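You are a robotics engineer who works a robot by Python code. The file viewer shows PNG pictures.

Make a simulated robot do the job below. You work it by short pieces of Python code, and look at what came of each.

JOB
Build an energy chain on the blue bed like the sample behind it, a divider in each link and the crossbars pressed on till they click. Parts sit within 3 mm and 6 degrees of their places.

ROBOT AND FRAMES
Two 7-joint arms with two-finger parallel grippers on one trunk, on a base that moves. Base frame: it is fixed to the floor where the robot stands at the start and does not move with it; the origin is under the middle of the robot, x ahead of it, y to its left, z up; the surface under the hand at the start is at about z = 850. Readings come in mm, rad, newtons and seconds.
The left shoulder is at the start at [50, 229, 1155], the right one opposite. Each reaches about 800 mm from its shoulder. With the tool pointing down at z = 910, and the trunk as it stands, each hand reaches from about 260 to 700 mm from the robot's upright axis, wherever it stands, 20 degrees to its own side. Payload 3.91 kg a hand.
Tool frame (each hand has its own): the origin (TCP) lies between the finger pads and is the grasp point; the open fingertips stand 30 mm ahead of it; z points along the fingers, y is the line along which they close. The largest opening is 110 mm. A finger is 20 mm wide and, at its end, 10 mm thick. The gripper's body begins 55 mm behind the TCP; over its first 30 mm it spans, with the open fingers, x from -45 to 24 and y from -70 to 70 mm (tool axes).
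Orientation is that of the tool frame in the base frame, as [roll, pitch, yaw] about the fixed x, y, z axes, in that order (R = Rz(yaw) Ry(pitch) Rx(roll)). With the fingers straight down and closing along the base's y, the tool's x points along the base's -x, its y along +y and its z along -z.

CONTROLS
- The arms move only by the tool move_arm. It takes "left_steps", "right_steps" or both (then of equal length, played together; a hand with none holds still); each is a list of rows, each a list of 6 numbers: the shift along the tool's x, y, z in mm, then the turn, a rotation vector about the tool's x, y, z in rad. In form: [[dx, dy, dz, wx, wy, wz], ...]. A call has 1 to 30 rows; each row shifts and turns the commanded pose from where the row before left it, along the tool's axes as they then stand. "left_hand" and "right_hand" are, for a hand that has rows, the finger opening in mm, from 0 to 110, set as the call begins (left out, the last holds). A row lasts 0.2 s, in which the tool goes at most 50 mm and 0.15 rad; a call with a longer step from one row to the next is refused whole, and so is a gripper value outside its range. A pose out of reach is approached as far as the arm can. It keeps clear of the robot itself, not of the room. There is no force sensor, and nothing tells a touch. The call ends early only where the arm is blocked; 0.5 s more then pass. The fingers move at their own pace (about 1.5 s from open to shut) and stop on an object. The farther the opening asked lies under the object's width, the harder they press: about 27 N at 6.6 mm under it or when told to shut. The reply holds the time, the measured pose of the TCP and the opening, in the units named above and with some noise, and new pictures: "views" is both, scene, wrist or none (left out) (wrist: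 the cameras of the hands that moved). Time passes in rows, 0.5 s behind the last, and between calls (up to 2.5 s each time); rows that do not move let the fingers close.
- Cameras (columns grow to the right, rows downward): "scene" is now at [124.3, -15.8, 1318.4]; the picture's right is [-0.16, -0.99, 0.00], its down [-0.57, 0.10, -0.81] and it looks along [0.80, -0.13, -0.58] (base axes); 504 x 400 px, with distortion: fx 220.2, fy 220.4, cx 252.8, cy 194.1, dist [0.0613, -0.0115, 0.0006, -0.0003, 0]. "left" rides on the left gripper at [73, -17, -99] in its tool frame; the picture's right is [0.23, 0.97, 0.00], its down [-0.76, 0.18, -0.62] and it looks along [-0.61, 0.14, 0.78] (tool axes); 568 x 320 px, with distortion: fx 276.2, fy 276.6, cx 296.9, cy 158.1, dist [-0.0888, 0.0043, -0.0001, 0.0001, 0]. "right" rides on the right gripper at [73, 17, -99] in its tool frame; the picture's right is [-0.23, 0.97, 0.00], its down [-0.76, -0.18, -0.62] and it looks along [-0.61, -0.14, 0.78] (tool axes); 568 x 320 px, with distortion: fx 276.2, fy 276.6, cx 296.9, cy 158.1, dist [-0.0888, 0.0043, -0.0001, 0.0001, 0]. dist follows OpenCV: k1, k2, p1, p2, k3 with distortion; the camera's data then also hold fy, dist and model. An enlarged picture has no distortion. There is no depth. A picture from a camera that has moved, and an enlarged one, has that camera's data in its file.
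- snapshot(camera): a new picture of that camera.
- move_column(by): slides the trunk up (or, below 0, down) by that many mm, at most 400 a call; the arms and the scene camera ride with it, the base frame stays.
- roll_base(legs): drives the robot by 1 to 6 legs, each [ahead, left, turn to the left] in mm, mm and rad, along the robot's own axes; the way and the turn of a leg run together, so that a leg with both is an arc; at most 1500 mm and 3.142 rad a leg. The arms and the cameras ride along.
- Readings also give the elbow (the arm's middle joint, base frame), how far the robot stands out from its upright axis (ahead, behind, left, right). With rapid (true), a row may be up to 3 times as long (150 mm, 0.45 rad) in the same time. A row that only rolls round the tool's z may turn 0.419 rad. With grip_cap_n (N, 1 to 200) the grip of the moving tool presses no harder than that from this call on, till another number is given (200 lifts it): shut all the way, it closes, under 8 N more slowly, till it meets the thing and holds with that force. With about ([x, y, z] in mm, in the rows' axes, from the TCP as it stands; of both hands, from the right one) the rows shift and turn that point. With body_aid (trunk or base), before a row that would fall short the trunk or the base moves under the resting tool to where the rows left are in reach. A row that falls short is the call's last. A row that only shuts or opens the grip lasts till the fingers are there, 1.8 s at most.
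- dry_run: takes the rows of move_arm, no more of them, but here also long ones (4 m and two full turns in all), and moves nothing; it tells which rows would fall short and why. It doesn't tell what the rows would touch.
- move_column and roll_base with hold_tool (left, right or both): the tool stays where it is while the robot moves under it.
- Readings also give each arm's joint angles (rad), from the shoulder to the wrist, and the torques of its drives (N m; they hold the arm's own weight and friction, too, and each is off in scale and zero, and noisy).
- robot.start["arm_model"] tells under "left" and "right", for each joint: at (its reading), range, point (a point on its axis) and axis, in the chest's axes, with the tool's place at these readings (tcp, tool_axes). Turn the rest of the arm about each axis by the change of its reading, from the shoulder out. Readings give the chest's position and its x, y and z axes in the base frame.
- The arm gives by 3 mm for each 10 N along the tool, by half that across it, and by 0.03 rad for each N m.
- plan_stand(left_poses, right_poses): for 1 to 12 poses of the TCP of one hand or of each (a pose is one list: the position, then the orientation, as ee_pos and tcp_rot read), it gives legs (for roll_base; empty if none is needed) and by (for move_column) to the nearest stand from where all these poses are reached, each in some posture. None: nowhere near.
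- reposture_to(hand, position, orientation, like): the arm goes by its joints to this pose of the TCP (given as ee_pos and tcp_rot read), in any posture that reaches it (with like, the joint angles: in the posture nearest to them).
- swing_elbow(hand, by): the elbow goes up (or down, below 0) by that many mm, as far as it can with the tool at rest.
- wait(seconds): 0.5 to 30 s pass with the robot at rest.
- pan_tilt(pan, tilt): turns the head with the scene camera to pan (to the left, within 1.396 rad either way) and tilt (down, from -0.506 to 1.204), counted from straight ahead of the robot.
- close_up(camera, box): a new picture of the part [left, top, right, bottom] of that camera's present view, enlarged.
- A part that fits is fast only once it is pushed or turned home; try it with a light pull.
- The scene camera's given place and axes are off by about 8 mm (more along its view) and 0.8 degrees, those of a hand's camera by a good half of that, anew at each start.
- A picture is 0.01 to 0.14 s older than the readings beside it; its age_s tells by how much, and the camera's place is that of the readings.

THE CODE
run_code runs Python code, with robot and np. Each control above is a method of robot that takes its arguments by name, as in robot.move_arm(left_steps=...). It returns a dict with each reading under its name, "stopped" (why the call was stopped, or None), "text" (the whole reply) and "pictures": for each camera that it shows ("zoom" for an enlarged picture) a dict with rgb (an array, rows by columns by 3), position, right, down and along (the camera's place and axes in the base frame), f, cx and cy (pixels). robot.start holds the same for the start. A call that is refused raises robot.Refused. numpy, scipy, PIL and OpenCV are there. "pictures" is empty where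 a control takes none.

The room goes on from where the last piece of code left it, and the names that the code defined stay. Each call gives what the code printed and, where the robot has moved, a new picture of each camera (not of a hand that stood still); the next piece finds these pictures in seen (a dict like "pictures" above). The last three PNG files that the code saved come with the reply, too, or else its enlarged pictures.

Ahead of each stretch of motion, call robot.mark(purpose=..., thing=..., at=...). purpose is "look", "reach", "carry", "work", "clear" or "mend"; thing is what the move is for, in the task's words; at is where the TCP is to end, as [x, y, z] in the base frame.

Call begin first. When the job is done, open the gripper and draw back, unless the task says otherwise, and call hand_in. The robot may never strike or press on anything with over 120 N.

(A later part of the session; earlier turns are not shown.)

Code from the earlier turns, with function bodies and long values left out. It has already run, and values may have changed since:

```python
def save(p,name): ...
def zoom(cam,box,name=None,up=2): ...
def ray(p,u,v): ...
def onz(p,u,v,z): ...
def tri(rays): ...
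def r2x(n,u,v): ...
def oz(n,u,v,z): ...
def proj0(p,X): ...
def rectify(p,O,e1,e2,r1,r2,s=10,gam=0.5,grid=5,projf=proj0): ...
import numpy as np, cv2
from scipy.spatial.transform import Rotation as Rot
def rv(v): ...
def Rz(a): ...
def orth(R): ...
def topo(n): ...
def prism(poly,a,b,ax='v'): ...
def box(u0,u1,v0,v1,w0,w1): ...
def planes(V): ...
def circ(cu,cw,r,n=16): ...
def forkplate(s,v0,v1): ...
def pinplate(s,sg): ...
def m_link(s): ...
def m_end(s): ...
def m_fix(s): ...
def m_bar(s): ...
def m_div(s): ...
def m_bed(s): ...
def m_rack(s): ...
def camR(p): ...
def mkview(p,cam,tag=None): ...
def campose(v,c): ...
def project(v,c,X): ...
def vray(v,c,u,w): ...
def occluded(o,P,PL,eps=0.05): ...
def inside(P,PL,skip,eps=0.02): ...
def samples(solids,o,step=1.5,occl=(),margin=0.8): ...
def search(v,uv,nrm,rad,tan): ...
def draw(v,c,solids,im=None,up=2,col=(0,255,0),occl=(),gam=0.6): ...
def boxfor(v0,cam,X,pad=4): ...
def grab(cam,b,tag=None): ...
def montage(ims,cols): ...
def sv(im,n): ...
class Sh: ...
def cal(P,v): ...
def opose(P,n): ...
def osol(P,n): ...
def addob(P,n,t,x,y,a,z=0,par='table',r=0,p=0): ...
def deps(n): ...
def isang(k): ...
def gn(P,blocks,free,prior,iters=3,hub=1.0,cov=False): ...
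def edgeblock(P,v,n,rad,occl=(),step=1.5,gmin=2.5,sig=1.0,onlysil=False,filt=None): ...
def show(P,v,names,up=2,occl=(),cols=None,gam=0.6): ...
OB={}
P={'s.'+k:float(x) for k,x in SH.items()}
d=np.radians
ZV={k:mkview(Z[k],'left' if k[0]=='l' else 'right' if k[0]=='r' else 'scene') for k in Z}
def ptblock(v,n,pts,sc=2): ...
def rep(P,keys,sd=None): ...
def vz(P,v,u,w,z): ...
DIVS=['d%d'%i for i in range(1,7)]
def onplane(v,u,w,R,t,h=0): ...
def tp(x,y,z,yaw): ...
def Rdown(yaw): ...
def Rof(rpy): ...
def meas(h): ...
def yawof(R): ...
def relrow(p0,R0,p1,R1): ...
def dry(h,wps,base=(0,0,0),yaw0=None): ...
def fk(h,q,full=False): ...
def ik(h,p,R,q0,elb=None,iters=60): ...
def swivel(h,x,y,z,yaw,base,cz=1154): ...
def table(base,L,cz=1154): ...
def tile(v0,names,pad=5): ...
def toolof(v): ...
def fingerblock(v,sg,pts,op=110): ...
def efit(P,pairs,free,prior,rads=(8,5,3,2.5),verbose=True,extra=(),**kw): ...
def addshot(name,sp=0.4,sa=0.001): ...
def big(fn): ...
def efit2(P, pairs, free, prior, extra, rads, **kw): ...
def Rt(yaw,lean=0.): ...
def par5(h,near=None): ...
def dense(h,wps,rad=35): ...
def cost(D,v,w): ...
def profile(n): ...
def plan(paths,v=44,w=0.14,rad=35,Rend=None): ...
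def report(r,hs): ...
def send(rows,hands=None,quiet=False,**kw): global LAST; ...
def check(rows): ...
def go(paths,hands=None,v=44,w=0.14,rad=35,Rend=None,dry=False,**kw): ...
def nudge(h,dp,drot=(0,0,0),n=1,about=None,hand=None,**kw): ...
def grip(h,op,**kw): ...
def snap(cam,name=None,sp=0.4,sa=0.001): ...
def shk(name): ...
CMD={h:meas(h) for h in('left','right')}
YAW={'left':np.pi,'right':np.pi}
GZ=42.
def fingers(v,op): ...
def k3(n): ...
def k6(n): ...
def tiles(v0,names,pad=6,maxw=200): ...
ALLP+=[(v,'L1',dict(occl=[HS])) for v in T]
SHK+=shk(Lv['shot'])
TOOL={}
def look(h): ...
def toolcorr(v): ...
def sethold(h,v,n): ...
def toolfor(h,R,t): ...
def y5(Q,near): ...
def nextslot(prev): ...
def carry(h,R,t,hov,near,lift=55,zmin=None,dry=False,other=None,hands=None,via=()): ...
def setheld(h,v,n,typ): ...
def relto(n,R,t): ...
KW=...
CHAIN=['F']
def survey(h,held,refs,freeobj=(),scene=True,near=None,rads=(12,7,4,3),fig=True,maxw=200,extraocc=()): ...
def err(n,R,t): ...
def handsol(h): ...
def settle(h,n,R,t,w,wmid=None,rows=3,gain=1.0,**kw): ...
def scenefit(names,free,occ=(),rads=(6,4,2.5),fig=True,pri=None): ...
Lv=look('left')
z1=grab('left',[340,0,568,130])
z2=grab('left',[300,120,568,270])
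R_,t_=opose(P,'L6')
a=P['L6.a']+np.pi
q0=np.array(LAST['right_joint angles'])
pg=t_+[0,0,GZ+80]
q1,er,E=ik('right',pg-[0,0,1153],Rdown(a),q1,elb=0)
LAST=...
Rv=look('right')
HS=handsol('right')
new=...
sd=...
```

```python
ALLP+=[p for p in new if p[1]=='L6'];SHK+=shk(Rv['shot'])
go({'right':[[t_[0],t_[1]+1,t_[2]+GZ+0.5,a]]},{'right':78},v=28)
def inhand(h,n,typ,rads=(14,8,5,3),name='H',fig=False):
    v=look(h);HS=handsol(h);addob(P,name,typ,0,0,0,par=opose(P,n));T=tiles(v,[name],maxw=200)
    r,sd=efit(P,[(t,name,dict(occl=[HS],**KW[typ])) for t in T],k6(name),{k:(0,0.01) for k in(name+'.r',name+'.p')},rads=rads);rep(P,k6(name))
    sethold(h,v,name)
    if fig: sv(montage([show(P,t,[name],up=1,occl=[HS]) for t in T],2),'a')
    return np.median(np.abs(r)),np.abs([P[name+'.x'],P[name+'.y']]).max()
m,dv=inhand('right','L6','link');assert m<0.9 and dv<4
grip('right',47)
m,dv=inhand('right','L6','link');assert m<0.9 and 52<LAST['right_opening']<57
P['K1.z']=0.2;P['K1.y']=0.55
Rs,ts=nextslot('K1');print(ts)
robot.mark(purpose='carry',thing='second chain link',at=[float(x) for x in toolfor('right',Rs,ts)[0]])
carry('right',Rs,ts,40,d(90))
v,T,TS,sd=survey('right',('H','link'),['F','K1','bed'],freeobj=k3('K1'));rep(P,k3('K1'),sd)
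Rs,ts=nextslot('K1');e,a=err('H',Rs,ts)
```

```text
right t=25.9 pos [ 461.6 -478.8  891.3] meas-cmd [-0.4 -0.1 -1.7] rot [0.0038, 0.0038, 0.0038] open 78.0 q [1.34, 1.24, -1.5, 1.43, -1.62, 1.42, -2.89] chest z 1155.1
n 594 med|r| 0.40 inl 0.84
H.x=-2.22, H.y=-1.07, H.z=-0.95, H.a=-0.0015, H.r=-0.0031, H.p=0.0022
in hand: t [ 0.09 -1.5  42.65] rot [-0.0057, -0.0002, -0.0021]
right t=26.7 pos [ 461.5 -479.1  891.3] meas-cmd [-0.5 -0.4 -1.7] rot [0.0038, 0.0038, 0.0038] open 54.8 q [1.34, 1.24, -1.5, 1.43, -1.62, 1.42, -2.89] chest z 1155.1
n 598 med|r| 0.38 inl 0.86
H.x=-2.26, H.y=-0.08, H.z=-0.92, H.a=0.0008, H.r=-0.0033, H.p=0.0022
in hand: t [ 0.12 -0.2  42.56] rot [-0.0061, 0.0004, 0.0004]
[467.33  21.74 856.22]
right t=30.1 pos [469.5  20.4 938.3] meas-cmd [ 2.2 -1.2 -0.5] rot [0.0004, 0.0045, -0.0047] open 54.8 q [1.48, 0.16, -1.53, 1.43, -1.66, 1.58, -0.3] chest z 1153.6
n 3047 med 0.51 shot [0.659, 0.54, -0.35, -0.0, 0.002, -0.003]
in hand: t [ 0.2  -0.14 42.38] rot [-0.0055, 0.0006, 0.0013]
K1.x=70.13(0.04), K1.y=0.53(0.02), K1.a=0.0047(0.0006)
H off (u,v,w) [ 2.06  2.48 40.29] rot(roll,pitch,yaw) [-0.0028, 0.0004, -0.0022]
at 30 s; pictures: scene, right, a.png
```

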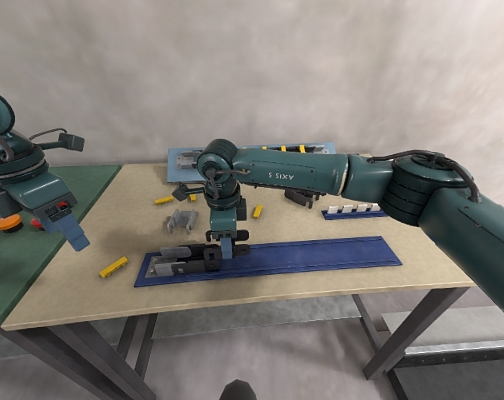

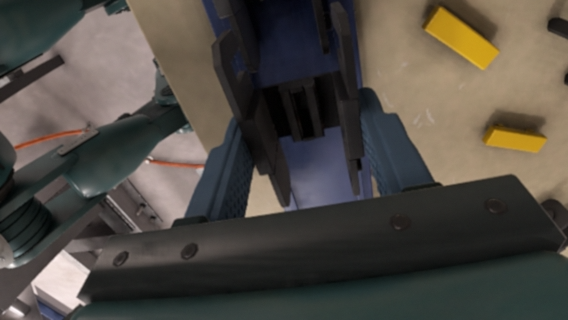

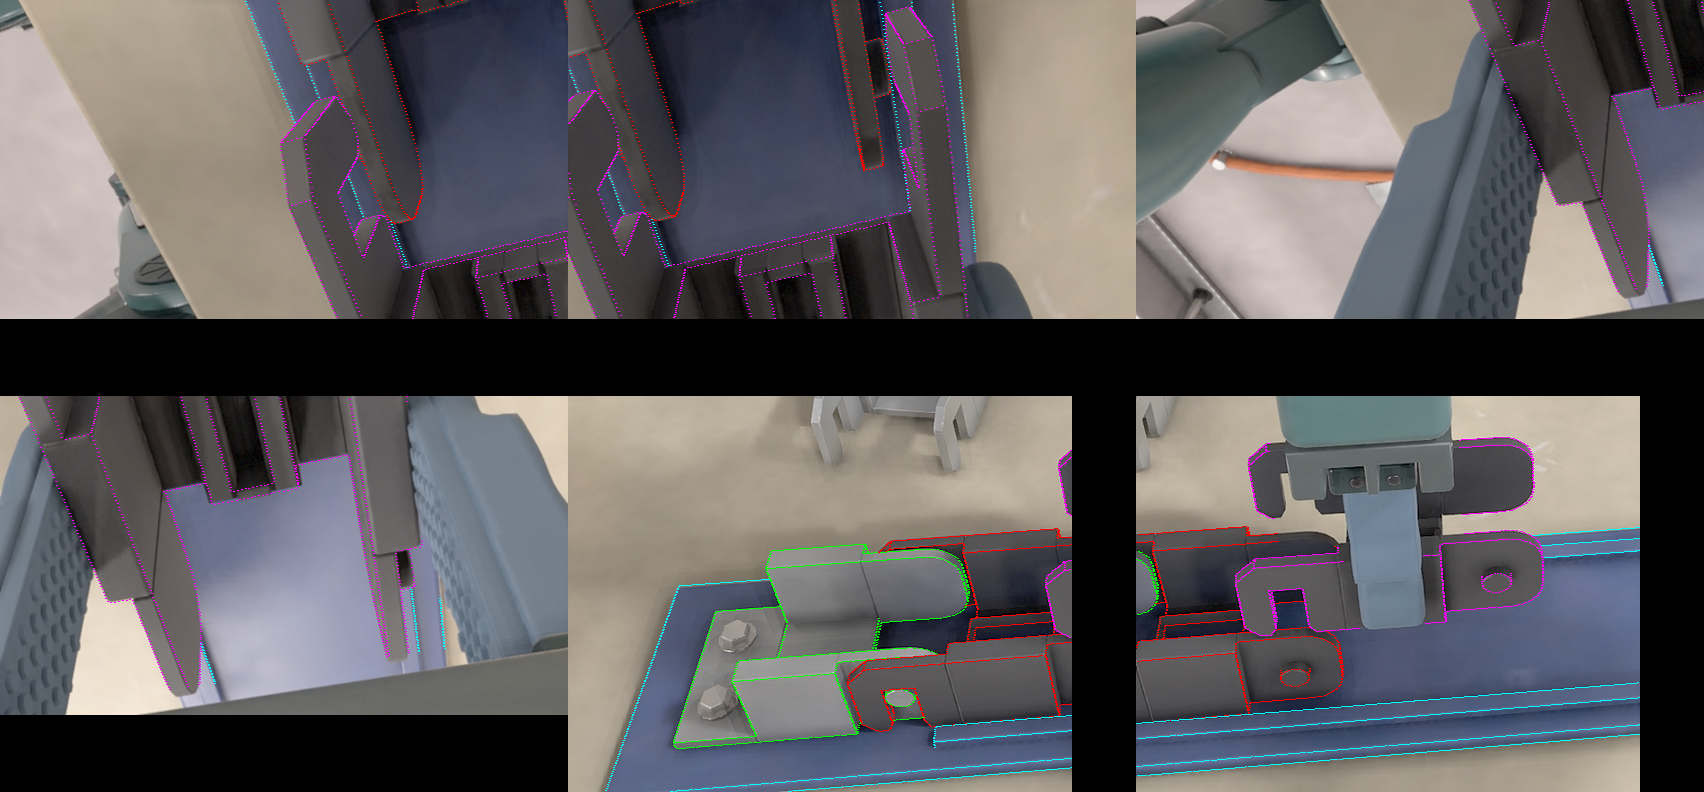

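```python
settle('right','H',Rs,ts,37.3,rows=1)
NEAR=lambda R,t:(box(-62,52,-30,30,0,75)@R.T+t)
v,T,TS,sd=survey('right',('H','link'),['K1','bed'],freeobj=k3('K1'),near=NEAR(Rs,ts),fig=False);rep(P,k3('K1'))
Rs,ts=nextslot('K1');e,a=err('H',Rs,ts)
sv(show(P,TS[0],['K1','H'],up=1,occl=[handsol('right')]),'a')
```

```text
right t=30.8 pos [466.2  22.7 935.8] meas-cmd [ 1.5 -1.   0. ] rot [0.0038, 0.0042, -0.0048] open 54.8 q [1.48, 0.16, -1.54, 1.44, -1.67, 1.57, -0.29] chest z 1153.6
n 1981 med 0.49 shot [0.355, -0.67, 0.48, 0.002, 0.003, -0.001]
in hand: t [ 0.18 -0.14 42.37] rot [-0.0055, 0.0018, 0.0011]
K1.x=70.63, K1.y=0.73, K1.a=0.0020
H off (u,v,w) [-0.29 -1.22 37.04] rot(roll,pitch,yaw) [-0.001, 0.0032, -0.0004]
at 31 s; pictures: scene, right, a.png
```

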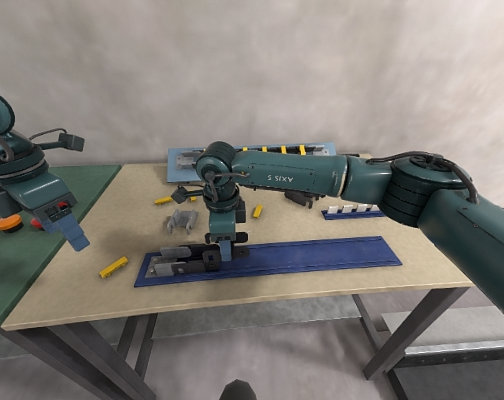

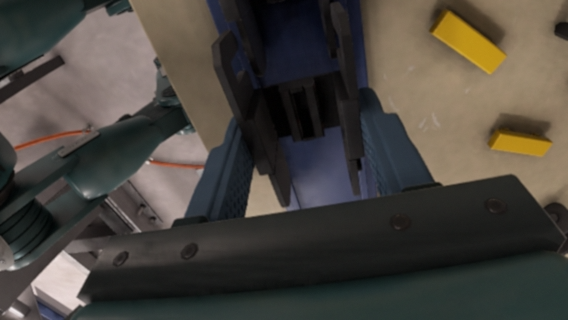

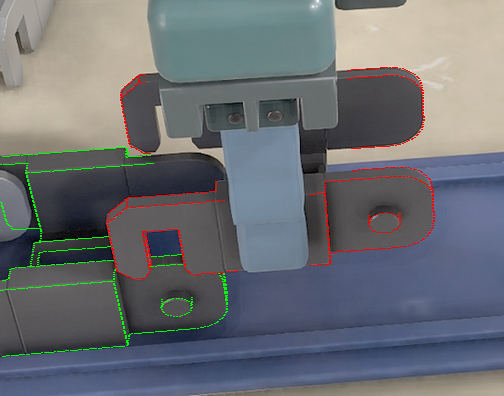

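```python
def settle(h,n,R,t,w,wmid=None,rows=3,gain=0.75,rgain=0.7,**kw):
    Rh,th=opose(P,n)
    if (R.T@Rh)[0,0]<0: Rh=Rh@Rz(np.pi)
    dr=Rot.from_matrix(R@Rh.T).as_rotvec()*rgain;dp=t+[0,0,w]-th;dp[:2]*=gain
    p0,R0=CMD[h];Q=rv(dr);p,Rr=p0,R0;out=[]
    z1=(wmid-(th-t)[2]) if wmid is not None else dp[2]/rows
    zs=[z1]+list(z1+(dp[2]-z1)*(0.5-0.5*np.cos(np.pi*np.arange(1,rows)/(rows-1)))) if rows>1 else [dp[2]]
    for z in zs:
        p1=th+Q@(p0-th)+[dp[0],dp[1],z];R1=Q@R0;out.append(relrow(p,Rr,p1,R1));p,Rr=p1,R1
    return send({h:out},**kw)
robot.mark(purpose='carry',thing='second chain link onto the pins of link 1',at=[float(x) for x in toolfor('right',Rs,ts)[0]])
settle('right','H',Rs,ts,29,wmid=36.7,rows=3)
v,T,TS,sd=survey('right',('H','link'),['K1','bed'],freeobj=k3('K1'),near=NEAR(Rs,ts),fig=False);rep(P,k3('K1'))
Rs,ts=nextslot('K1');e,a=err('H',Rs,ts)
sv(show(P,TS[0],['K1','H'],up=1,occl=[handsol('right')]),'a')
```

```text
right t=31.9 pos [465.3  23.2 927.3] meas-cmd [-0.3 -0.4 -0.4] rot [0.003, -0.0021, 0.0039] open 54.8 q [1.47, 0.16, -1.55, 1.44, -1.68, 1.56, -0.29] chest z 1153.5
n 1725 med 0.59 shot [0.592, 0.709, -0.824, 0.001, 0.001, -0.001]
in hand: t [ 0.26 -0.09 42.39] rot [-0.0038, 0.006, 0.0017]
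K1.x=70.13, K1.y=0.27, K1.a=-0.0085
H off (u,v,w) [-1.14 -0.32 29.4 ] rot(roll,pitch,yaw) [0.0075, 0.006, 0.0062]
at 32 s; pictures: scene, right, a.png
```

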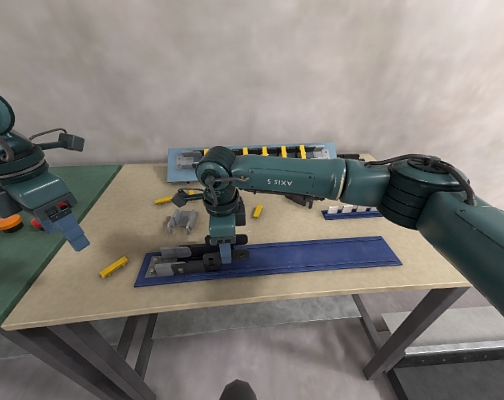

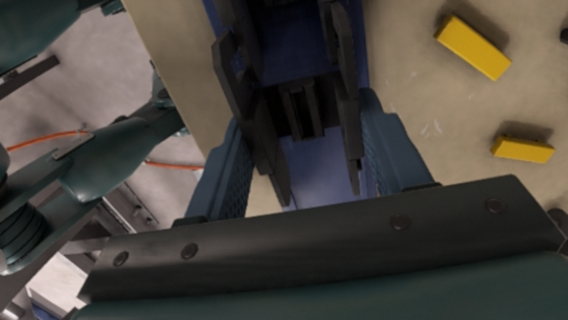

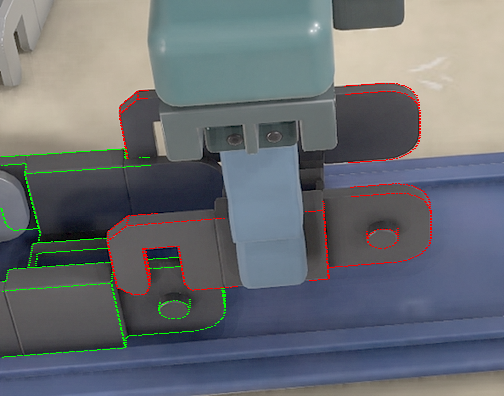

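```python
def nextslot(prev):
    R,t=opose(P,prev);Rb,tb=opose(P,'bed');q=Rb.T@(t+R@[35,0,0]-tb)+[35,0,0]
    nom=70*np.round(q[0]/70);q[0]+=np.clip(nom-q[0],-0.3,0.3);q[2]=0
    return Rb,tb+Rb@q
Rs,ts=nextslot('K1')
settle('right','H',Rs,ts,-1.8,wmid=25,rows=5,gain=0.9)
v,T,TS,sd=survey('right',('H','link'),['K1','bed'],freeobj=k3('K1'),near=NEAR(Rs,ts),fig=False);rep(P,k3('K1'))
e,a=err('H',*opose(P,'bed'))
sv(show(P,TS[0],['K1','H'],up=1,occl=[handsol('right')]),'a')
```

```text
right t=33.1 pos [466.9  24.3 898.2] meas-cmd [0.8 1.4 1.7] rot [0.0012, 0.0017, 0.0002] open 54.8 q [1.42, 0.14, -1.58, 1.4, -1.71, 1.52, -0.3] chest z 1153.6
n 1612 med 0.59 shot [0.049, -0.054, 0.248, 0.001, 0.002, 0.0]
in hand: t [ 0.07 -0.06 42.54] rot [-0.004, 0.0042, 0.0004]
K1.x=69.65, K1.y=0.30, K1.a=-0.0044
H off (u,v,w) [139.1    0.76   0.42] rot(roll,pitch,yaw) [-0.0018, -0.003, -0.0033]
at 33 s; pictures: scene, right, a.png
```

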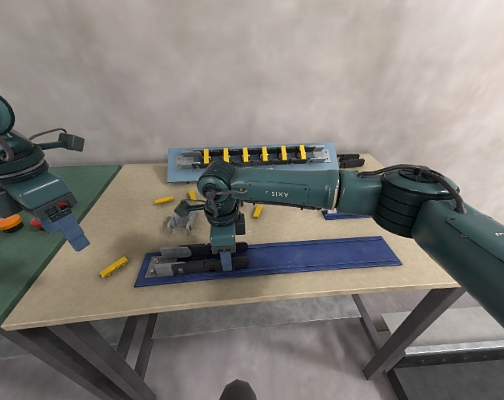

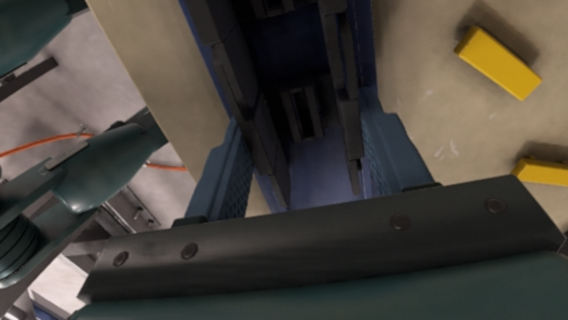

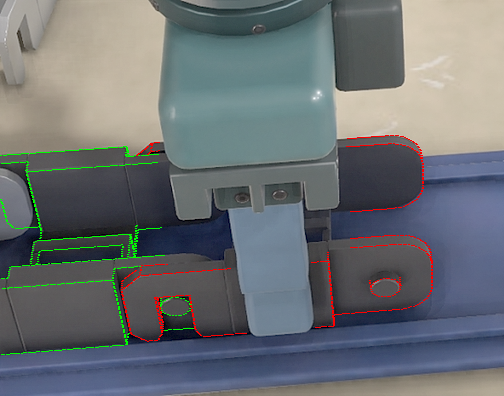

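```python
s=look('scene');z1=grab('scene',[160,150,260,250]);R,p=TOOL['right'][:2]
addob(P,'tmp','div',0,0,0,par=(R,p))
hb=[box(52,100,-3,37,-130,-80)@R.T+p]
im=draw(z1,cal(P,z1),hb,up=2);sv(im,'a')
fs=['smp.'+k for k in 'xyzarp']
B=[ptblock(ZV['s1'],'S1',{'a,-vo,0':(374,594),'a,-vo,H':(351,524),'a,vo,H':(338,292),'-a,vo,H':(179,301)}),ptblock(ZV['s3'],'SE',{'-a,vo,H':(615,253),'a,vo,H':(755,244),'a,-vo,H':(803,454),'-a,-vo,H':(661,467),'ge,-vo,gt':(873,515),'ge,vo,gt':(824,305)})]
for i in range(1,7): P['S%d.x'%i]=70*i
P['SE.x']=490;gn(P,B,fs,{},8,hub=100);rep(P,fs);R_,t_=opose(P,'smp')
for nm,(vn,u,w) in dict(FR=('s3',906,190),NR=('a2',295,316)).items(): print(nm,onplane(ZV[vn],u/2,w/2,R_,t_))
X=np.vstack(osol(P,'SE'));print(X.min(0),X.max(0))
```

```text
smp.x=873.70, smp.y=159.60, smp.z=61.00, smp.a=-1.5788, smp.r=0.5968, smp.p=-0.0007
FR [ 918.17 -405.28  945.23]
NR [ 805.17 -402.36  868.45]
[ 826.7  -375.57  896.15] [ 893.03 -279.33  956.62]
at 33 s; pictures: a.png
```

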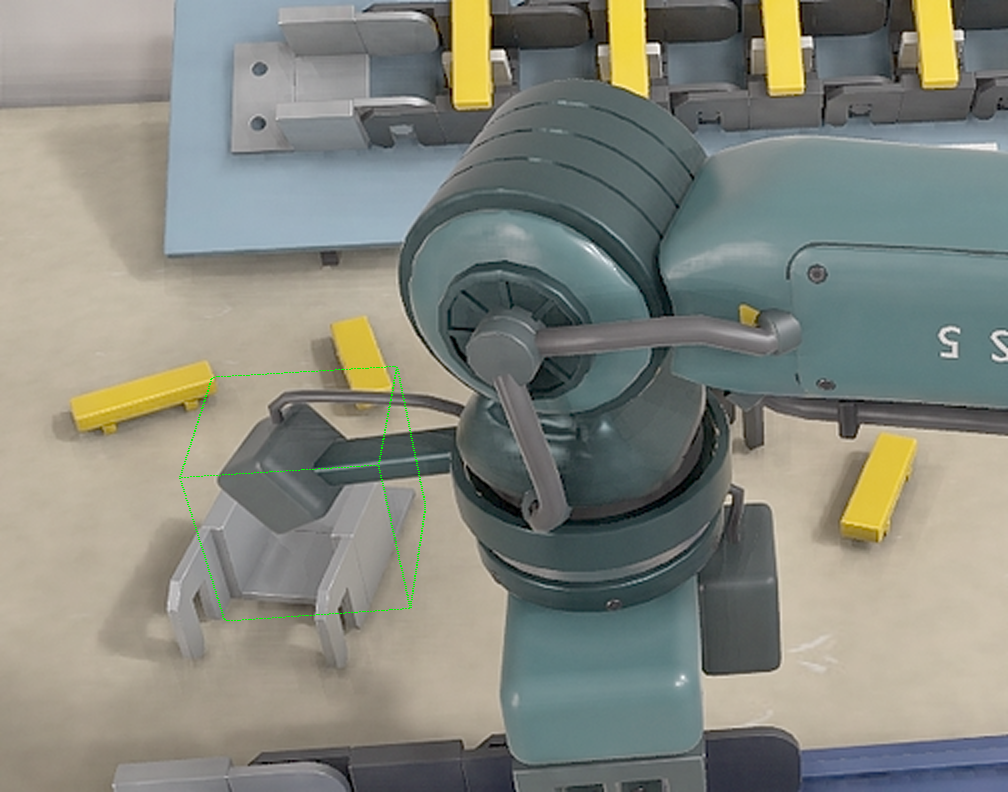

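```python
def release(h,name,typ,op=72,par='bed',u=None):
    Rb,tb=opose(P,par);e,a=relto('H',Rb,tb);addob(P,name,typ,e[0],e[1],a[2],z=e[2],par=par)
    grip(h,op,quiet=True)
robot.mark(purpose='clear',thing='second chain link',at=[470,-60,1030])
release('right','K2','link');P['K2.z']=0.2;CHAIN.append('K2')
c=par5('right')
go({'right':[[c[0],c[1],c[2]+80,c[3]],[450,-200,1040,d(65)]]},rad=60)
s,TS=scenefit(['F','K1','K2','bed'],k3('K1')+k3('K2'),fig=False)
def basepose(): return np.array(LAST['robot x, y, heading'],float)
def drive(x,y,th):
    global LAST
    b=basepose();dth=d(th)-b[2];q=Rz(-b[2]-dth/2)@[x-b[0],y-b[1],0]*(1 if abs(dth)<1e-6 else dth/2/np.sin(dth/2))
    m0={h:meas(h) for h in CMD}
    LAST=robot.roll_base(legs=[[float(q[0]),float(q[1]),float(dth)]]);b1=basepose();Q=Rz(b1[2]-b[2])
    for h in CMD:
        p,R=meas(h);CMD[h]=(p,Rt(*y5(R,YAW[h]+b1[2]-b[2])) if h in HOLDING or abs(y5(R,0)[1])>0.03 else Rt(y5(R,YAW[h]+b1[2]-b[2])[0]));YAW[h]=y5(R,YAW[h]+b1[2]-b[2])[0]
        print(h,'pred',(Q@(m0[h][0]-[b[0],b[1],0])+[b1[0],b1[1],0]).round(1),'meas',p)
    print('base',b1.round(3).tolist(),LAST['stopped'],LAST['stands out'],'t',LAST['time'])
HOLDING=set()
robot.mark(purpose='reach',thing='the far chain link (step closer)',at=[899,-481,893])
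drive(150,-230,50)
sv(np.zeros((8,8,3),np.uint8),'a')
```

```text
right t=36.0 pos [ 448.7 -200.1 1040.8] meas-cmd [-1.3 -0.1  0.8] rot [0.0002, 0.0028, -0.0035] open 71.9 q [1.61, 0.8, -1.38, 1.81, -1.49, 1.78, -0.11] chest z 1153.6
n 1830 med|r| 0.67 inl 0.67
K1.x=69.44, K1.y=0.41, K1.a=-0.0010, K2.x=139.00, K2.y=0.86, K2.a=0.0010, s28.0=0.05, s28.1=-0.09, s28.2=0.53, s28.3=-0.0002, s28.4=-0.0005, s28.5=-0.0003
left pred [ 206.   283.8 1040.2] meas [ 209.   285.8 1039.5]
right pred [ 591.4  -18.6 1040.8] meas [ 594.  -20. 1041.]
base [148.4, -231.6, 0.866] None [526.0, 295.0, 555.0, 504.0] t 39.1
at 39 s; pictures: scene, right, left, a.png
```

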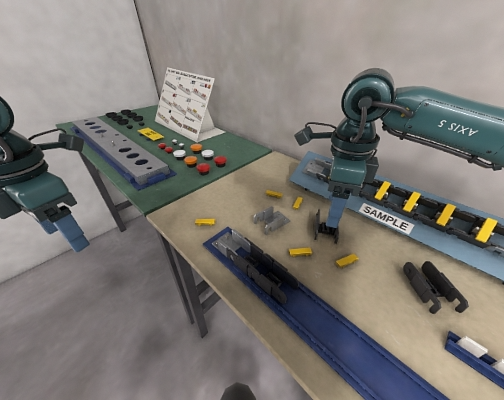

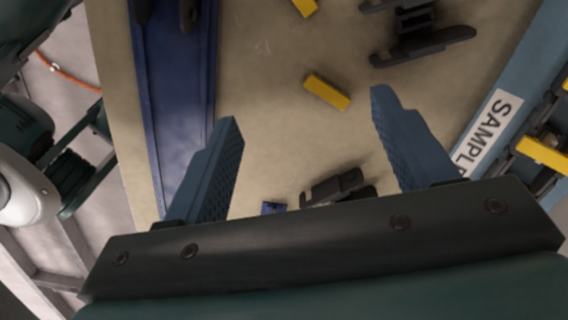

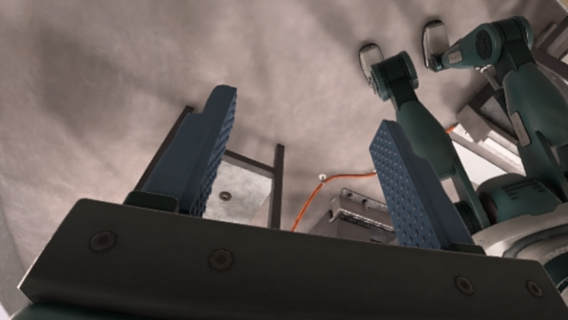

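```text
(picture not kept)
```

```python
def reloc(names,cam='scene',rads=(14,8,5,3)):
    s=look(cam);oc=[handsol('left'),handsol('right')]+[n for n in names if OB[n]['t']!='bed']
    prs=[(t,n,dict(occl=oc,sig=0.6,**KW[OB[n]['t']])) for n in names for t in tiles(s,[n],maxw=110 if cam=='scene' else 200)]
    ks=shk(s['shot']);r,sd=efit(P,prs,ks,{k:(0,4 if int(k[-1])<3 else 0.008) for k in ks},rads=rads)
    o0,R0=campose(s,np.array([P[cam+'.%d'%i] for i in range(6)]));o1,R1=campose(s,cal(P,s));Q=R1@R0.T
    print('turn',Rot.from_matrix(Q).as_rotvec().round(4).tolist(),'shift at cam',(o1-o0).round(2),'at bed',(Q@(np.array([467,-80,856])-o0)+o1-[467,-80,856]).round(2))
    return s,prs,(Q,o1-Q@o0)
s,prs,W_=reloc(['F','K1','K2','E','L3'])
sv(montage([show(P,p[0],[p[1]],up=1) for p in prs[:6]],3),'a')
R_,t_=opose(P,'L5');a=P['L5.a']+np.pi;print(t_,np.degrees(a),np.degrees(YAW['right']))
go({'right':[[780,-400,1045,d(95)],[t_[0],t_[1],1030,a],[t_[0],t_[1],t_[2]+GZ+60,a],[t_[0],t_[1],t_[2]+GZ,a]]},dry=True)
```

```text
n 2570 med|r| 0.56 inl 0.76
turn [-0.0014, -0.001, -0.0006] shift at cam [-0.1   0.69 -0.1 ] at bed [ 0.41 -0.08  0.07]
[ 898.46 -481.06  850.48] 90.5269224234549 114.1901914728886
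rows 18 every row is in reach
at 39 s; pictures: scene, a.png
```

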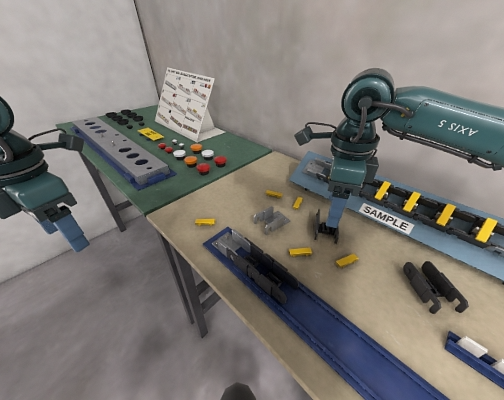

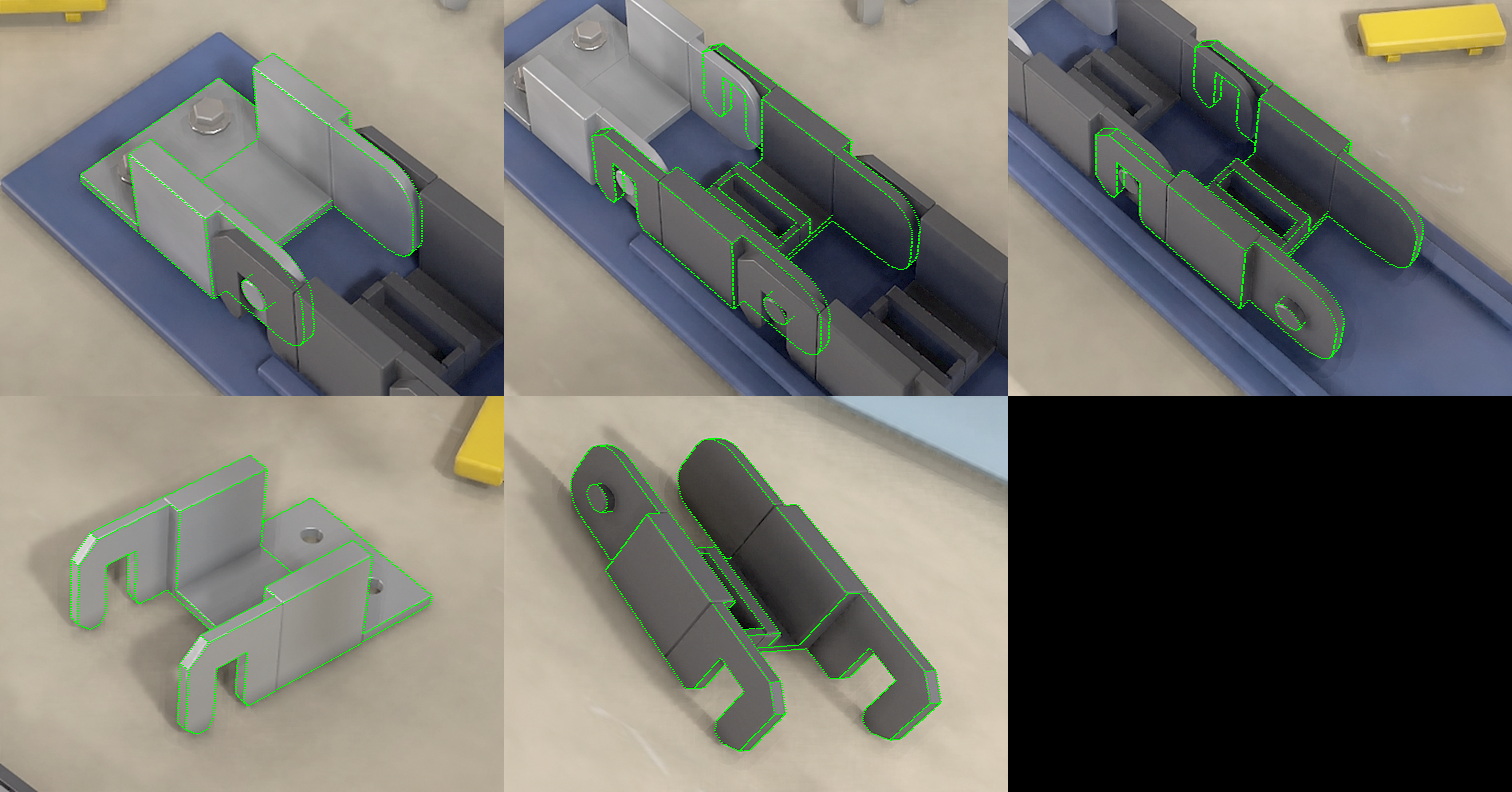

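```python
def prefit(h,n,typ=None,rads=(14,8,5,3),fig=True,occ=()):
    "refit a lying part from the hand camera; prints how far it is from the stored place"
    v=look(h);HS=handsol(h);T=tiles(v,[n],maxw=200,pad=10);old=np.array([P[k] for k in k3(n)])
    r,sd=efit(P,[(t,n,dict(occl=[HS]+list(occ),**KW[OB[n]['t']])) for t in T],k3(n),{},rads=rads)
    dv=np.array([P[k] for k in k3(n)])-old;print(n,'moved',dv.round(3).tolist())
    if fig: sv(montage([show(P,t,[n],up=1,occl=[HS]+list(occ)) for t in T[:4]],2),'a')
    return np.median(np.abs(r)),np.abs(dv[:2]).max(),len(r)
robot.mark(purpose='reach',thing='third chain link (the far one)',at=[float(t_[0]),float(t_[1]),float(t_[2]+GZ)])
go({'right':[[780,-400,1040,d(95)],[t_[0],t_[1],1025,a],[t_[0],t_[1],t_[2]+GZ+50,a]]},{'right':78},rad=60)
print(prefit('right','L5'))
```

```text
right t=42.6 pos [ 898.  -481.5  941.4] meas-cmd [-0.5 -0.4 -1.1] rot [-0.001, 0.0036, 0.0] open 78.0 q [1.28, 1.58, -1.36, 0.95, -1.52, 1.51, -1.35] chest z 1150.6
n 595 med|r| 0.64 inl 0.71
L5 moved [-1.016, 0.487, -0.002]
(np.float64(0.6353504947079187), np.float64(1.015920125471439), 595)
at 43 s; pictures: scene, right, a.png
```

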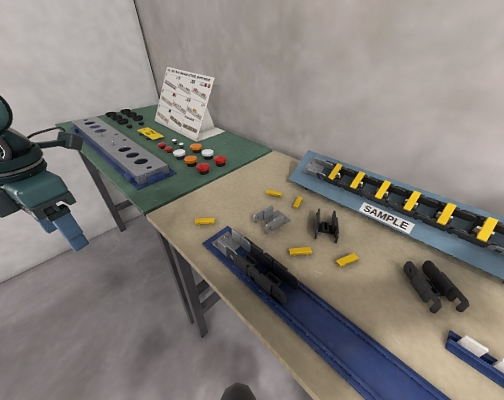

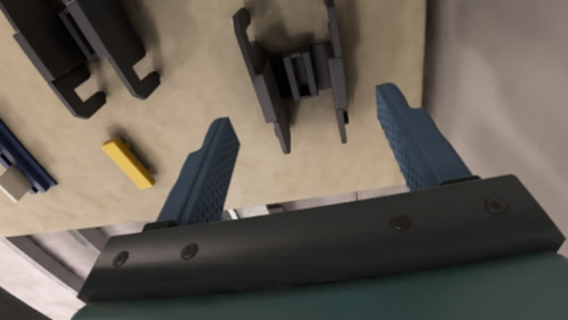

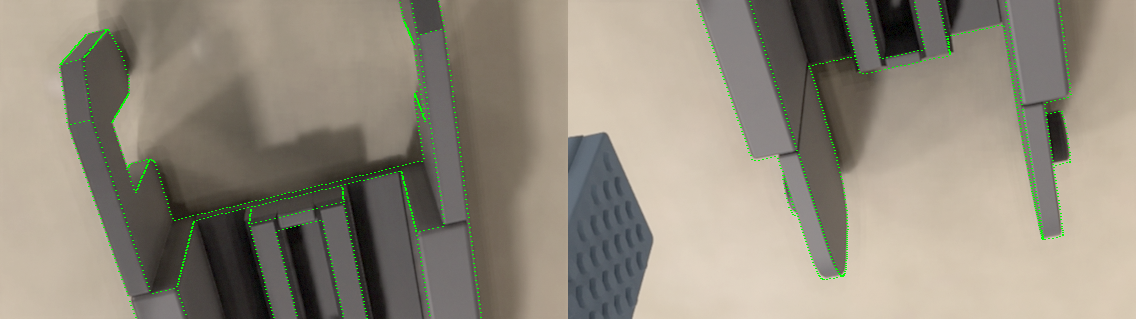

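```python
def pickdown(h,n,typ,gz,close,wid,v=28,lean=0.):
    R,t=opose(P,n);c=par5(h);a=yawof(R);a+=np.pi*np.round((c[3]-a)/np.pi) if typ!='bar' else np.pi/2*np.round((c[3]-a)/(np.pi/2))
    go({h:[[t[0],t[1],t[2]+gz+0.5,a,lean]]},v=v)
    m,dv=inhand(h,n,typ);assert m<1.0 and dv<5,(m,dv)
    grip(h,close,quiet=True);print('opening',LAST[h+'_opening'])
    m,dv=inhand(h,n,typ);assert m<1.0 and wid[0]<LAST[h+'_opening']<wid[1]
pickdown('right','L5','link',GZ,47,(52,57))
Rs,ts=nextslot('K2');p,Q=toolfor('right',Rs,ts+[0,0,39.5]);yw,ln=y5(Q,d(90));c=par5('right')
W=[[c[0],c[1]-8,985,c[3]],[770,-440,985,c[3]],[p[0],p[1],975,yw,ln],[p[0],p[1],p[2],yw,ln]]
robot.mark(purpose='carry',thing='third chain link',at=[float(x) for x in toolfor('right',Rs,ts)[0]])
go({'right':W},Rend={'right':Q},rad=40)
def hover(h,typ,prev,fig=True,refs=None):
    global Rs,ts,TS,T
    v,T,TS,sd=survey(h,('H',typ),refs or [prev,'bed'],freeobj=k3(prev),near=NEAR(Rs,ts),fig=False);rep(P,k3(prev))
    Rs,ts=nextslot(prev);e,a=err('H',Rs,ts)
    if fig: sv(montage([show(P,t,[prev,'H'],up=1,occl=[handsol(h)]) for t in TS[:1]+T[:1]],2),'a')
    return e,a
e,a=hover('right','link','K2')
```

```text
right t=43.6 pos [ 898.  -481.8  892.9] meas-cmd [ 0.6 -1.2 -0.1] rot [-0.002, 0.0036, 0.0039] open 78.0 q [1.17, 1.55, -1.43, 0.92, -1.42, 1.36, -1.36] chest z 1150.6
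n 605 med|r| 0.48 inl 0.78
H.x=0.50, H.y=0.26, H.z=-1.25, H.a=0.0006, H.r=-0.0014, H.p=0.0029
in hand: t [ 0.69 -0.25 43.82] rot [0.0032, 0.0065, -0.0005]
opening 55.1
n 612 med|r| 0.41 inl 0.76
H.x=0.47, H.y=0.44, H.z=-1.07, H.a=0.0005, H.r=-0.0010, H.p=0.0036
in hand: t [ 0.81  0.07 43.54] rot [0.0039, 0.0072, -0.0005]
right t=48.6 pos [466.7 -47.3 937.5] meas-cmd [-0.4  0.4 -1.8] rot [0.0052, -0.0003, -0.0016] open 55.1 q [1.33, 0.7, -1.39, 2.18, -1.7, 1.7, 0.76] chest z 1149.5
n 1861 med 0.42 shot [0.46, -0.55, 0.394, -0.001, 0.001, -0.002]
in hand: t [ 0.79  0.03 43.78] rot [0.0033, 0.0055, 0.0004]
K2.x=139.19, K2.y=1.03, K2.a=-0.0005
H off (u,v,w) [-0.18 -0.67 38.96] rot(roll,pitch,yaw) [0.0004, 0.0007, 0.0005]
at 49 s; pictures: scene, right, a.png
```

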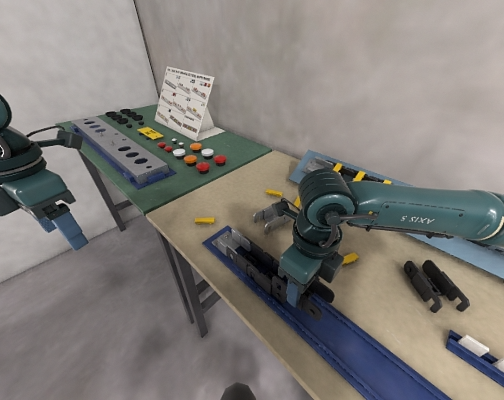

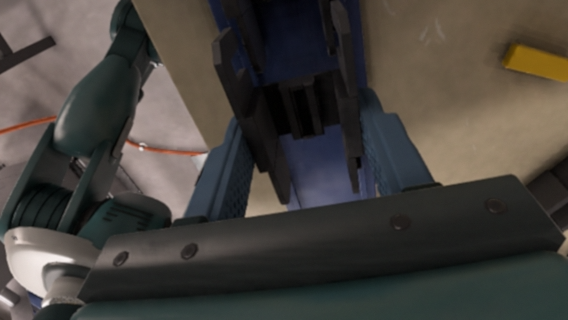

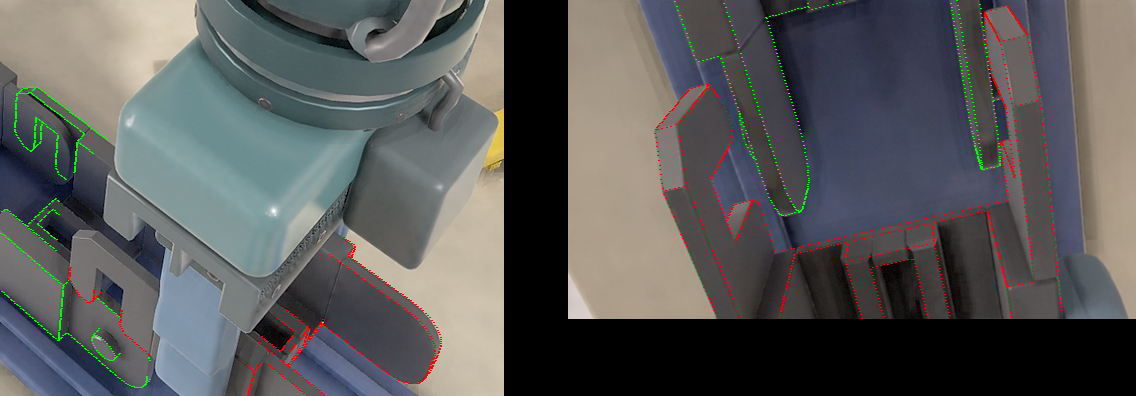

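```python
def handsol(h):
    p,R=meas(h)
    if h in TOOL and TOOL[h][2]==LAST['time']: R,p=TOOL[h][:2]
    op=LAST[h+'_opening'];o=[]
    for sg in(1,-1):
        o.append(box(-10.8,10.8,sg*(op/2+0.7),sg*(op/2+12),-5,31));o.append(box(-11.5,11.5,sg*(op/2+0.7),sg*(op/2+18),-60,5))
    o+=[box(-25,24.5,-66,66,-85,-55.5),box(-27,27,-62,62,-125,-85),box(-48,-25,-28,28,-130,-68),prism(circ(0,0,43,10),-230,-125,'w')]
    return [V@R.T+p for V in o]
def seat(h,typ,prev,what):
    robot.mark(purpose='carry',thing=what,at=[float(x) for x in toolfor(h,Rs,ts)[0]])
    settle(h,'H',Rs,ts,29,wmid=36.8,rows=3,gain=0.7)
    e,a=hover(h,typ,prev)
    assert e[2]<31.5 and abs(e[0])<2 and abs(e[1])<1.6,'forks not in'
    settle(h,'H',Rs,ts,-1.8,wmid=25,rows=5,gain=0.8)
    e,a=hover(h,typ,prev);err('H',*opose(P,'bed'))
    assert e[2]<1.0 and abs(a[:2]).max()<0.02,'not home'
seat('right','link','K2','third chain link onto the pins of link 2')
```

```text
right t=49.4 pos [466.3 -47.9 928.9] meas-cmd [-1.3 -0.1 -0.4] rot [0.0037, -0.0006, -0.0012] open 55.1 q [1.31, 0.71, -1.4, 2.18, -1.73, 1.68, 0.75] chest z 1149.4
n 2054 med 0.53 shot [-0.566, 0.087, -0.098, -0.0, 0.0, -0.003]
in hand: t [ 0.8   0.09 43.71] rot [0.0045, 0.0052, 0.0002]
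K2.x=139.58, K2.y=0.93, K2.a=-0.0001
H off (u,v,w) [ 0.6  -0.   29.45] rot(roll,pitch,yaw) [-0.0007, 0.0002, 0.0018]
right t=50.9 pos [467.7 -47.3 898.3] meas-cmd [0.1 0.  0.3] rot [0.0058, -0.0001, 0.0] open 55.1 q [1.26, 0.71, -1.46, 2.17, -1.81, 1.62, 0.73] chest z 1151.6
n 1631 med 0.53 shot [0.495, 0.429, -0.542, -0.0, 0.001, -0.001]
in hand: t [ 0.55  0.13 43.72] rot [0.0036, -0.0001, -0.0009]
K2.x=139.09, K2.y=0.98, K2.a=-0.0000
H off (u,v,w) [-0.04  0.41  0.27] rot(roll,pitch,yaw) [-0.0022, -0.0044, -0.0011]
H off (u,v,w) [209.35   1.39   0.27] rot(roll,pitch,yaw) [-0.0022, -0.0044, -0.0011]
at 51 s; pictures: scene, right, a.png
```

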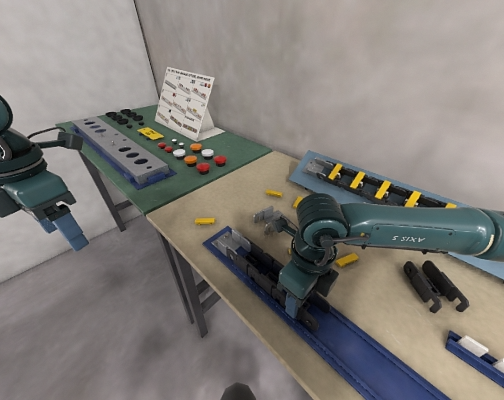

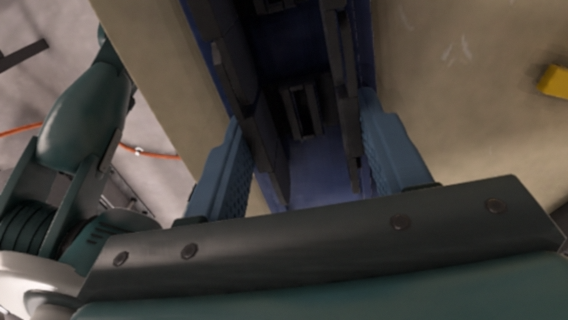

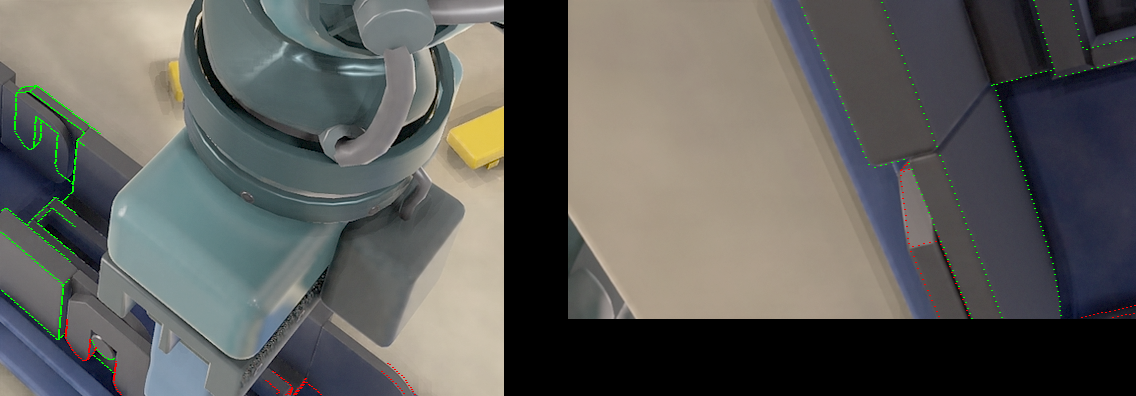

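```python
robot.mark(purpose='clear',thing='third chain link',at=[470,-48,965])
release('right','K3','link');P['K3.z']=0.2;CHAIN.append('K3')
R_,t_=opose(P,'L3');a=P['L3.a']+np.pi;c=par5('right');Rs,ts=nextslot('K3')
W=[[c[0],c[1],c[2]+65,c[3]],[t_[0],t_[1],t_[2]+GZ+65,a],[t_[0],t_[1],t_[2]+GZ+42,a]]
go({'right':W+[[t_[0],t_[1],t_[2]+GZ,a],[t_[0],t_[1],960,a],[ts[0],ts[1],960,d(89.5)],[ts[0],ts[1],896,d(89.5)]]},dry=True)
table((148.4,-231.6,49.6),[('right','s4',467,-118,898,90),('right','L3',692,-223,893,227.6)],1151)
sv(np.zeros((8,8,3),np.uint8),'a')
```

```text
rows 40 every row is in reach
r s4 258 m0.11 q[0.93, 0.88, -1.16, 2.4, -1.92, 1.78, 0.7] E[225.0, -456.0, -120.0]
r L3 363 m0.51 q[0.94, 1.48, -1.14, 2.0, -1.7, 1.42, -2.59] E[91.0, -536.0, -20.0]
at 52 s; pictures: scene, right, a.png
```

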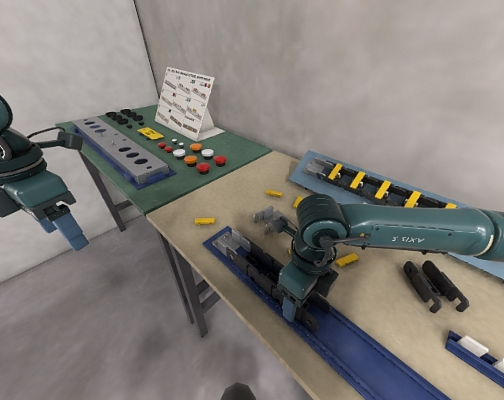

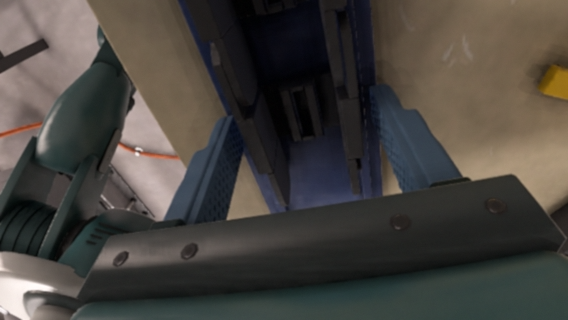

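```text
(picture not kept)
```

```python
robot.mark(purpose='reach',thing='fourth chain link',at=[float(t_[0]),float(t_[1]),float(t_[2]+GZ)])
go({'right':W},{'right':78})
m,dv,n=prefit('right','L3');assert m<0.9 and dv<3.5 and n>300
pickdown('right','L3','link',GZ,47,(52,57))
Rs,ts=nextslot('K3')
robot.mark(purpose='carry',thing='fourth chain link',at=[float(x) for x in toolfor('right',Rs,ts)[0]])
carry('right',Rs,ts,39.5,d(90),lift=62)
e,a=hover('right','link','K3')
```

```text
right t=56.5 pos [ 691.  -221.4  934.2] meas-cmd [-0.5  1.6 -0.3] rot [-0.0026, 0.0031, 0.0002] open 78.0 q [1.22, 1.5, -1.29, 2.02, -1.62, 1.52, -2.59] chest z 1151.6
n 592 med|r| 0.64 inl 0.72
L3 moved [0.489, 1.031, -0.002]
right t=57.3 pos [ 691.3 -221.6  891.6] meas-cmd [-0.7  0.3 -1.4] rot [-0.0033, 0.0023, 0.0011] open 78.0 q [1.14, 1.48, -1.34, 2.0, -1.69, 1.4, -2.58] chest z 1151.6
n 597 med|r| 0.36 inl 0.87
H.x=-0.97, H.y=-0.91, H.z=-1.09, H.a=0.0023, H.r=0.0015, H.p=0.0015
in hand: t [ 1.13 -0.19 42.43] rot [0.0016, 0.0002, 0.0023]
opening 55.1
n 593 med|r| 0.36 inl 0.89
H.x=-1.12, H.y=-0.96, H.z=-1.11, H.a=0.0020, H.r=0.0013, H.p=0.0009
in hand: t [ 0.93 -0.04 42.45] rot [0.0014, -0.0002, 0.0019]
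right t=62.7 pos [ 468.1 -118.1  938.1] meas-cmd [ 1.1  0.4 -0.1] rot [0.0018, 0.0001, 0.0078] open 54.7 q [1.3, 0.92, -1.39, 2.43, -1.7, 1.67, 0.78] chest z 1151.7
n 1668 med 0.50 shot [0.716, 0.35, -0.948, 0.0, 0.002, -0.002]
in hand: t [ 1.01 -0.07 42.37] rot [-0.0008, -0.0009, 0.0013]
K3.x=209.86, K3.y=1.65, K3.a=-0.0011
H off (u,v,w) [ 0.09  0.34 39.97] rot(roll,pitch,yaw) [-0.0018, -0.0006, 0.0086]
at 63 s; pictures: scene, right, a.png
```

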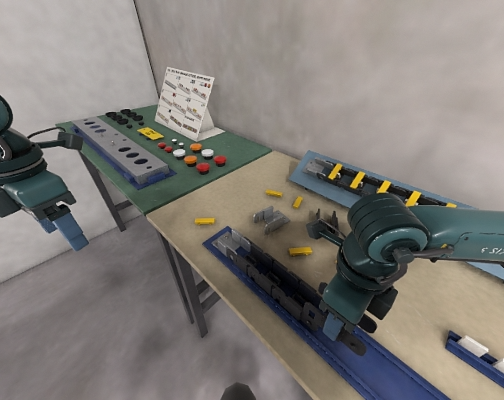

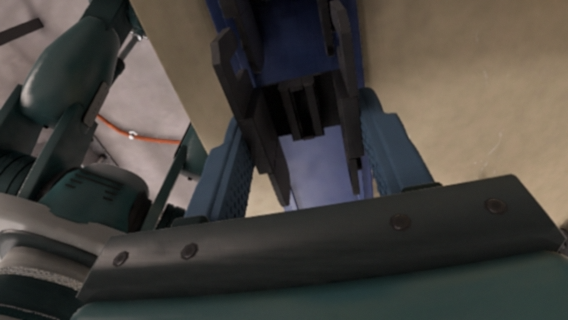

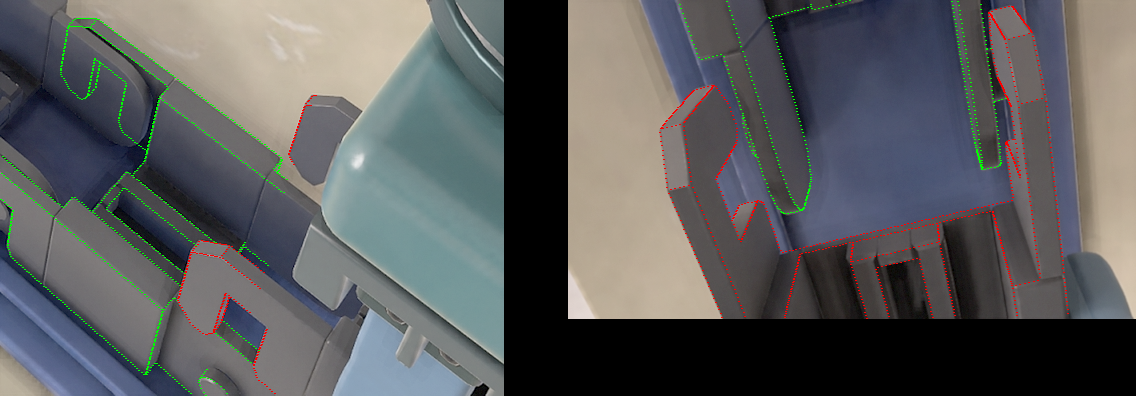

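```python
def seat(h,typ,prev,what,steer=1.3):
    robot.mark(purpose='carry',thing=what,at=[float(x) for x in toolfor(h,Rs,ts)[0]])
    settle(h,'H',Rs,ts,29,wmid=36.8,rows=3,gain=0.7)
    e,a=hover(h,typ,prev)
    assert e[2]<31.5 and abs(e[0])<2 and abs(e[1])<1.6,'forks not in'
    Rb,tb=opose(P,'bed');vv=(Rb.T@(ts-tb))[1]
    settle(h,'H',Rs,ts+Rb[:,1]*np.clip(0.1-vv,-steer,steer),-1.8,wmid=25,rows=5,gain=0.9)
    e,a=hover(h,typ,prev);err('H',*opose(P,'bed'))
    assert e[2]<1.0 and abs(a[:2]).max()<0.02,'not home'
seat('right','link','K3','fourth chain link onto the pins of link 3')
```

```text
right t=63.6 pos [ 467.  -119.1  927.2] meas-cmd [ 0.3 -0.7  0. ] rot [0.0014, 0.0034, 0.0038] open 54.7 q [1.27, 0.92, -1.41, 2.42, -1.74, 1.65, 0.78] chest z 1151.7
n 1826 med 0.52 shot [0.225, 0.362, -0.529, 0.0, 0.0, -0.001]
in hand: t [ 0.97 -0.02 42.35] rot [0.0009, -0.0035, 0.0021]
K3.x=209.82, K3.y=1.55, K3.a=-0.0031
H off (u,v,w) [-0.27 -0.01 29.07] rot(roll,pitch,yaw) [-0.003, -0.0026, -0.0006]
right t=64.9 pos [ 465.3 -116.2  897.8] meas-cmd [-0.2  2.5  1.5] rot [0.0016, 0.0035, 0.0034] open 54.7 q [1.21, 0.92, -1.46, 2.4, -1.85, 1.61, 0.77] chest z 1151.8
n 1580 med 0.66 shot [0.736, -0.023, -0.304, -0.004, -0.0, -0.002]
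in hand: t [ 1.08  0.04 41.93] rot [-0.0018, -0.0022, 0.0016]
K3.x=209.76, K3.y=0.55, K3.a=-0.0007
H off (u,v,w) [-0.93 -0.22  0.57] rot(roll,pitch,yaw) [-0.0037, -0.0031, -0.001]
H off (u,v,w) [279.07   0.3    0.57] rot(roll,pitch,yaw) [-0.0037, -0.0031, -0.001]
at 65 s; pictures: scene, right, a.png
```

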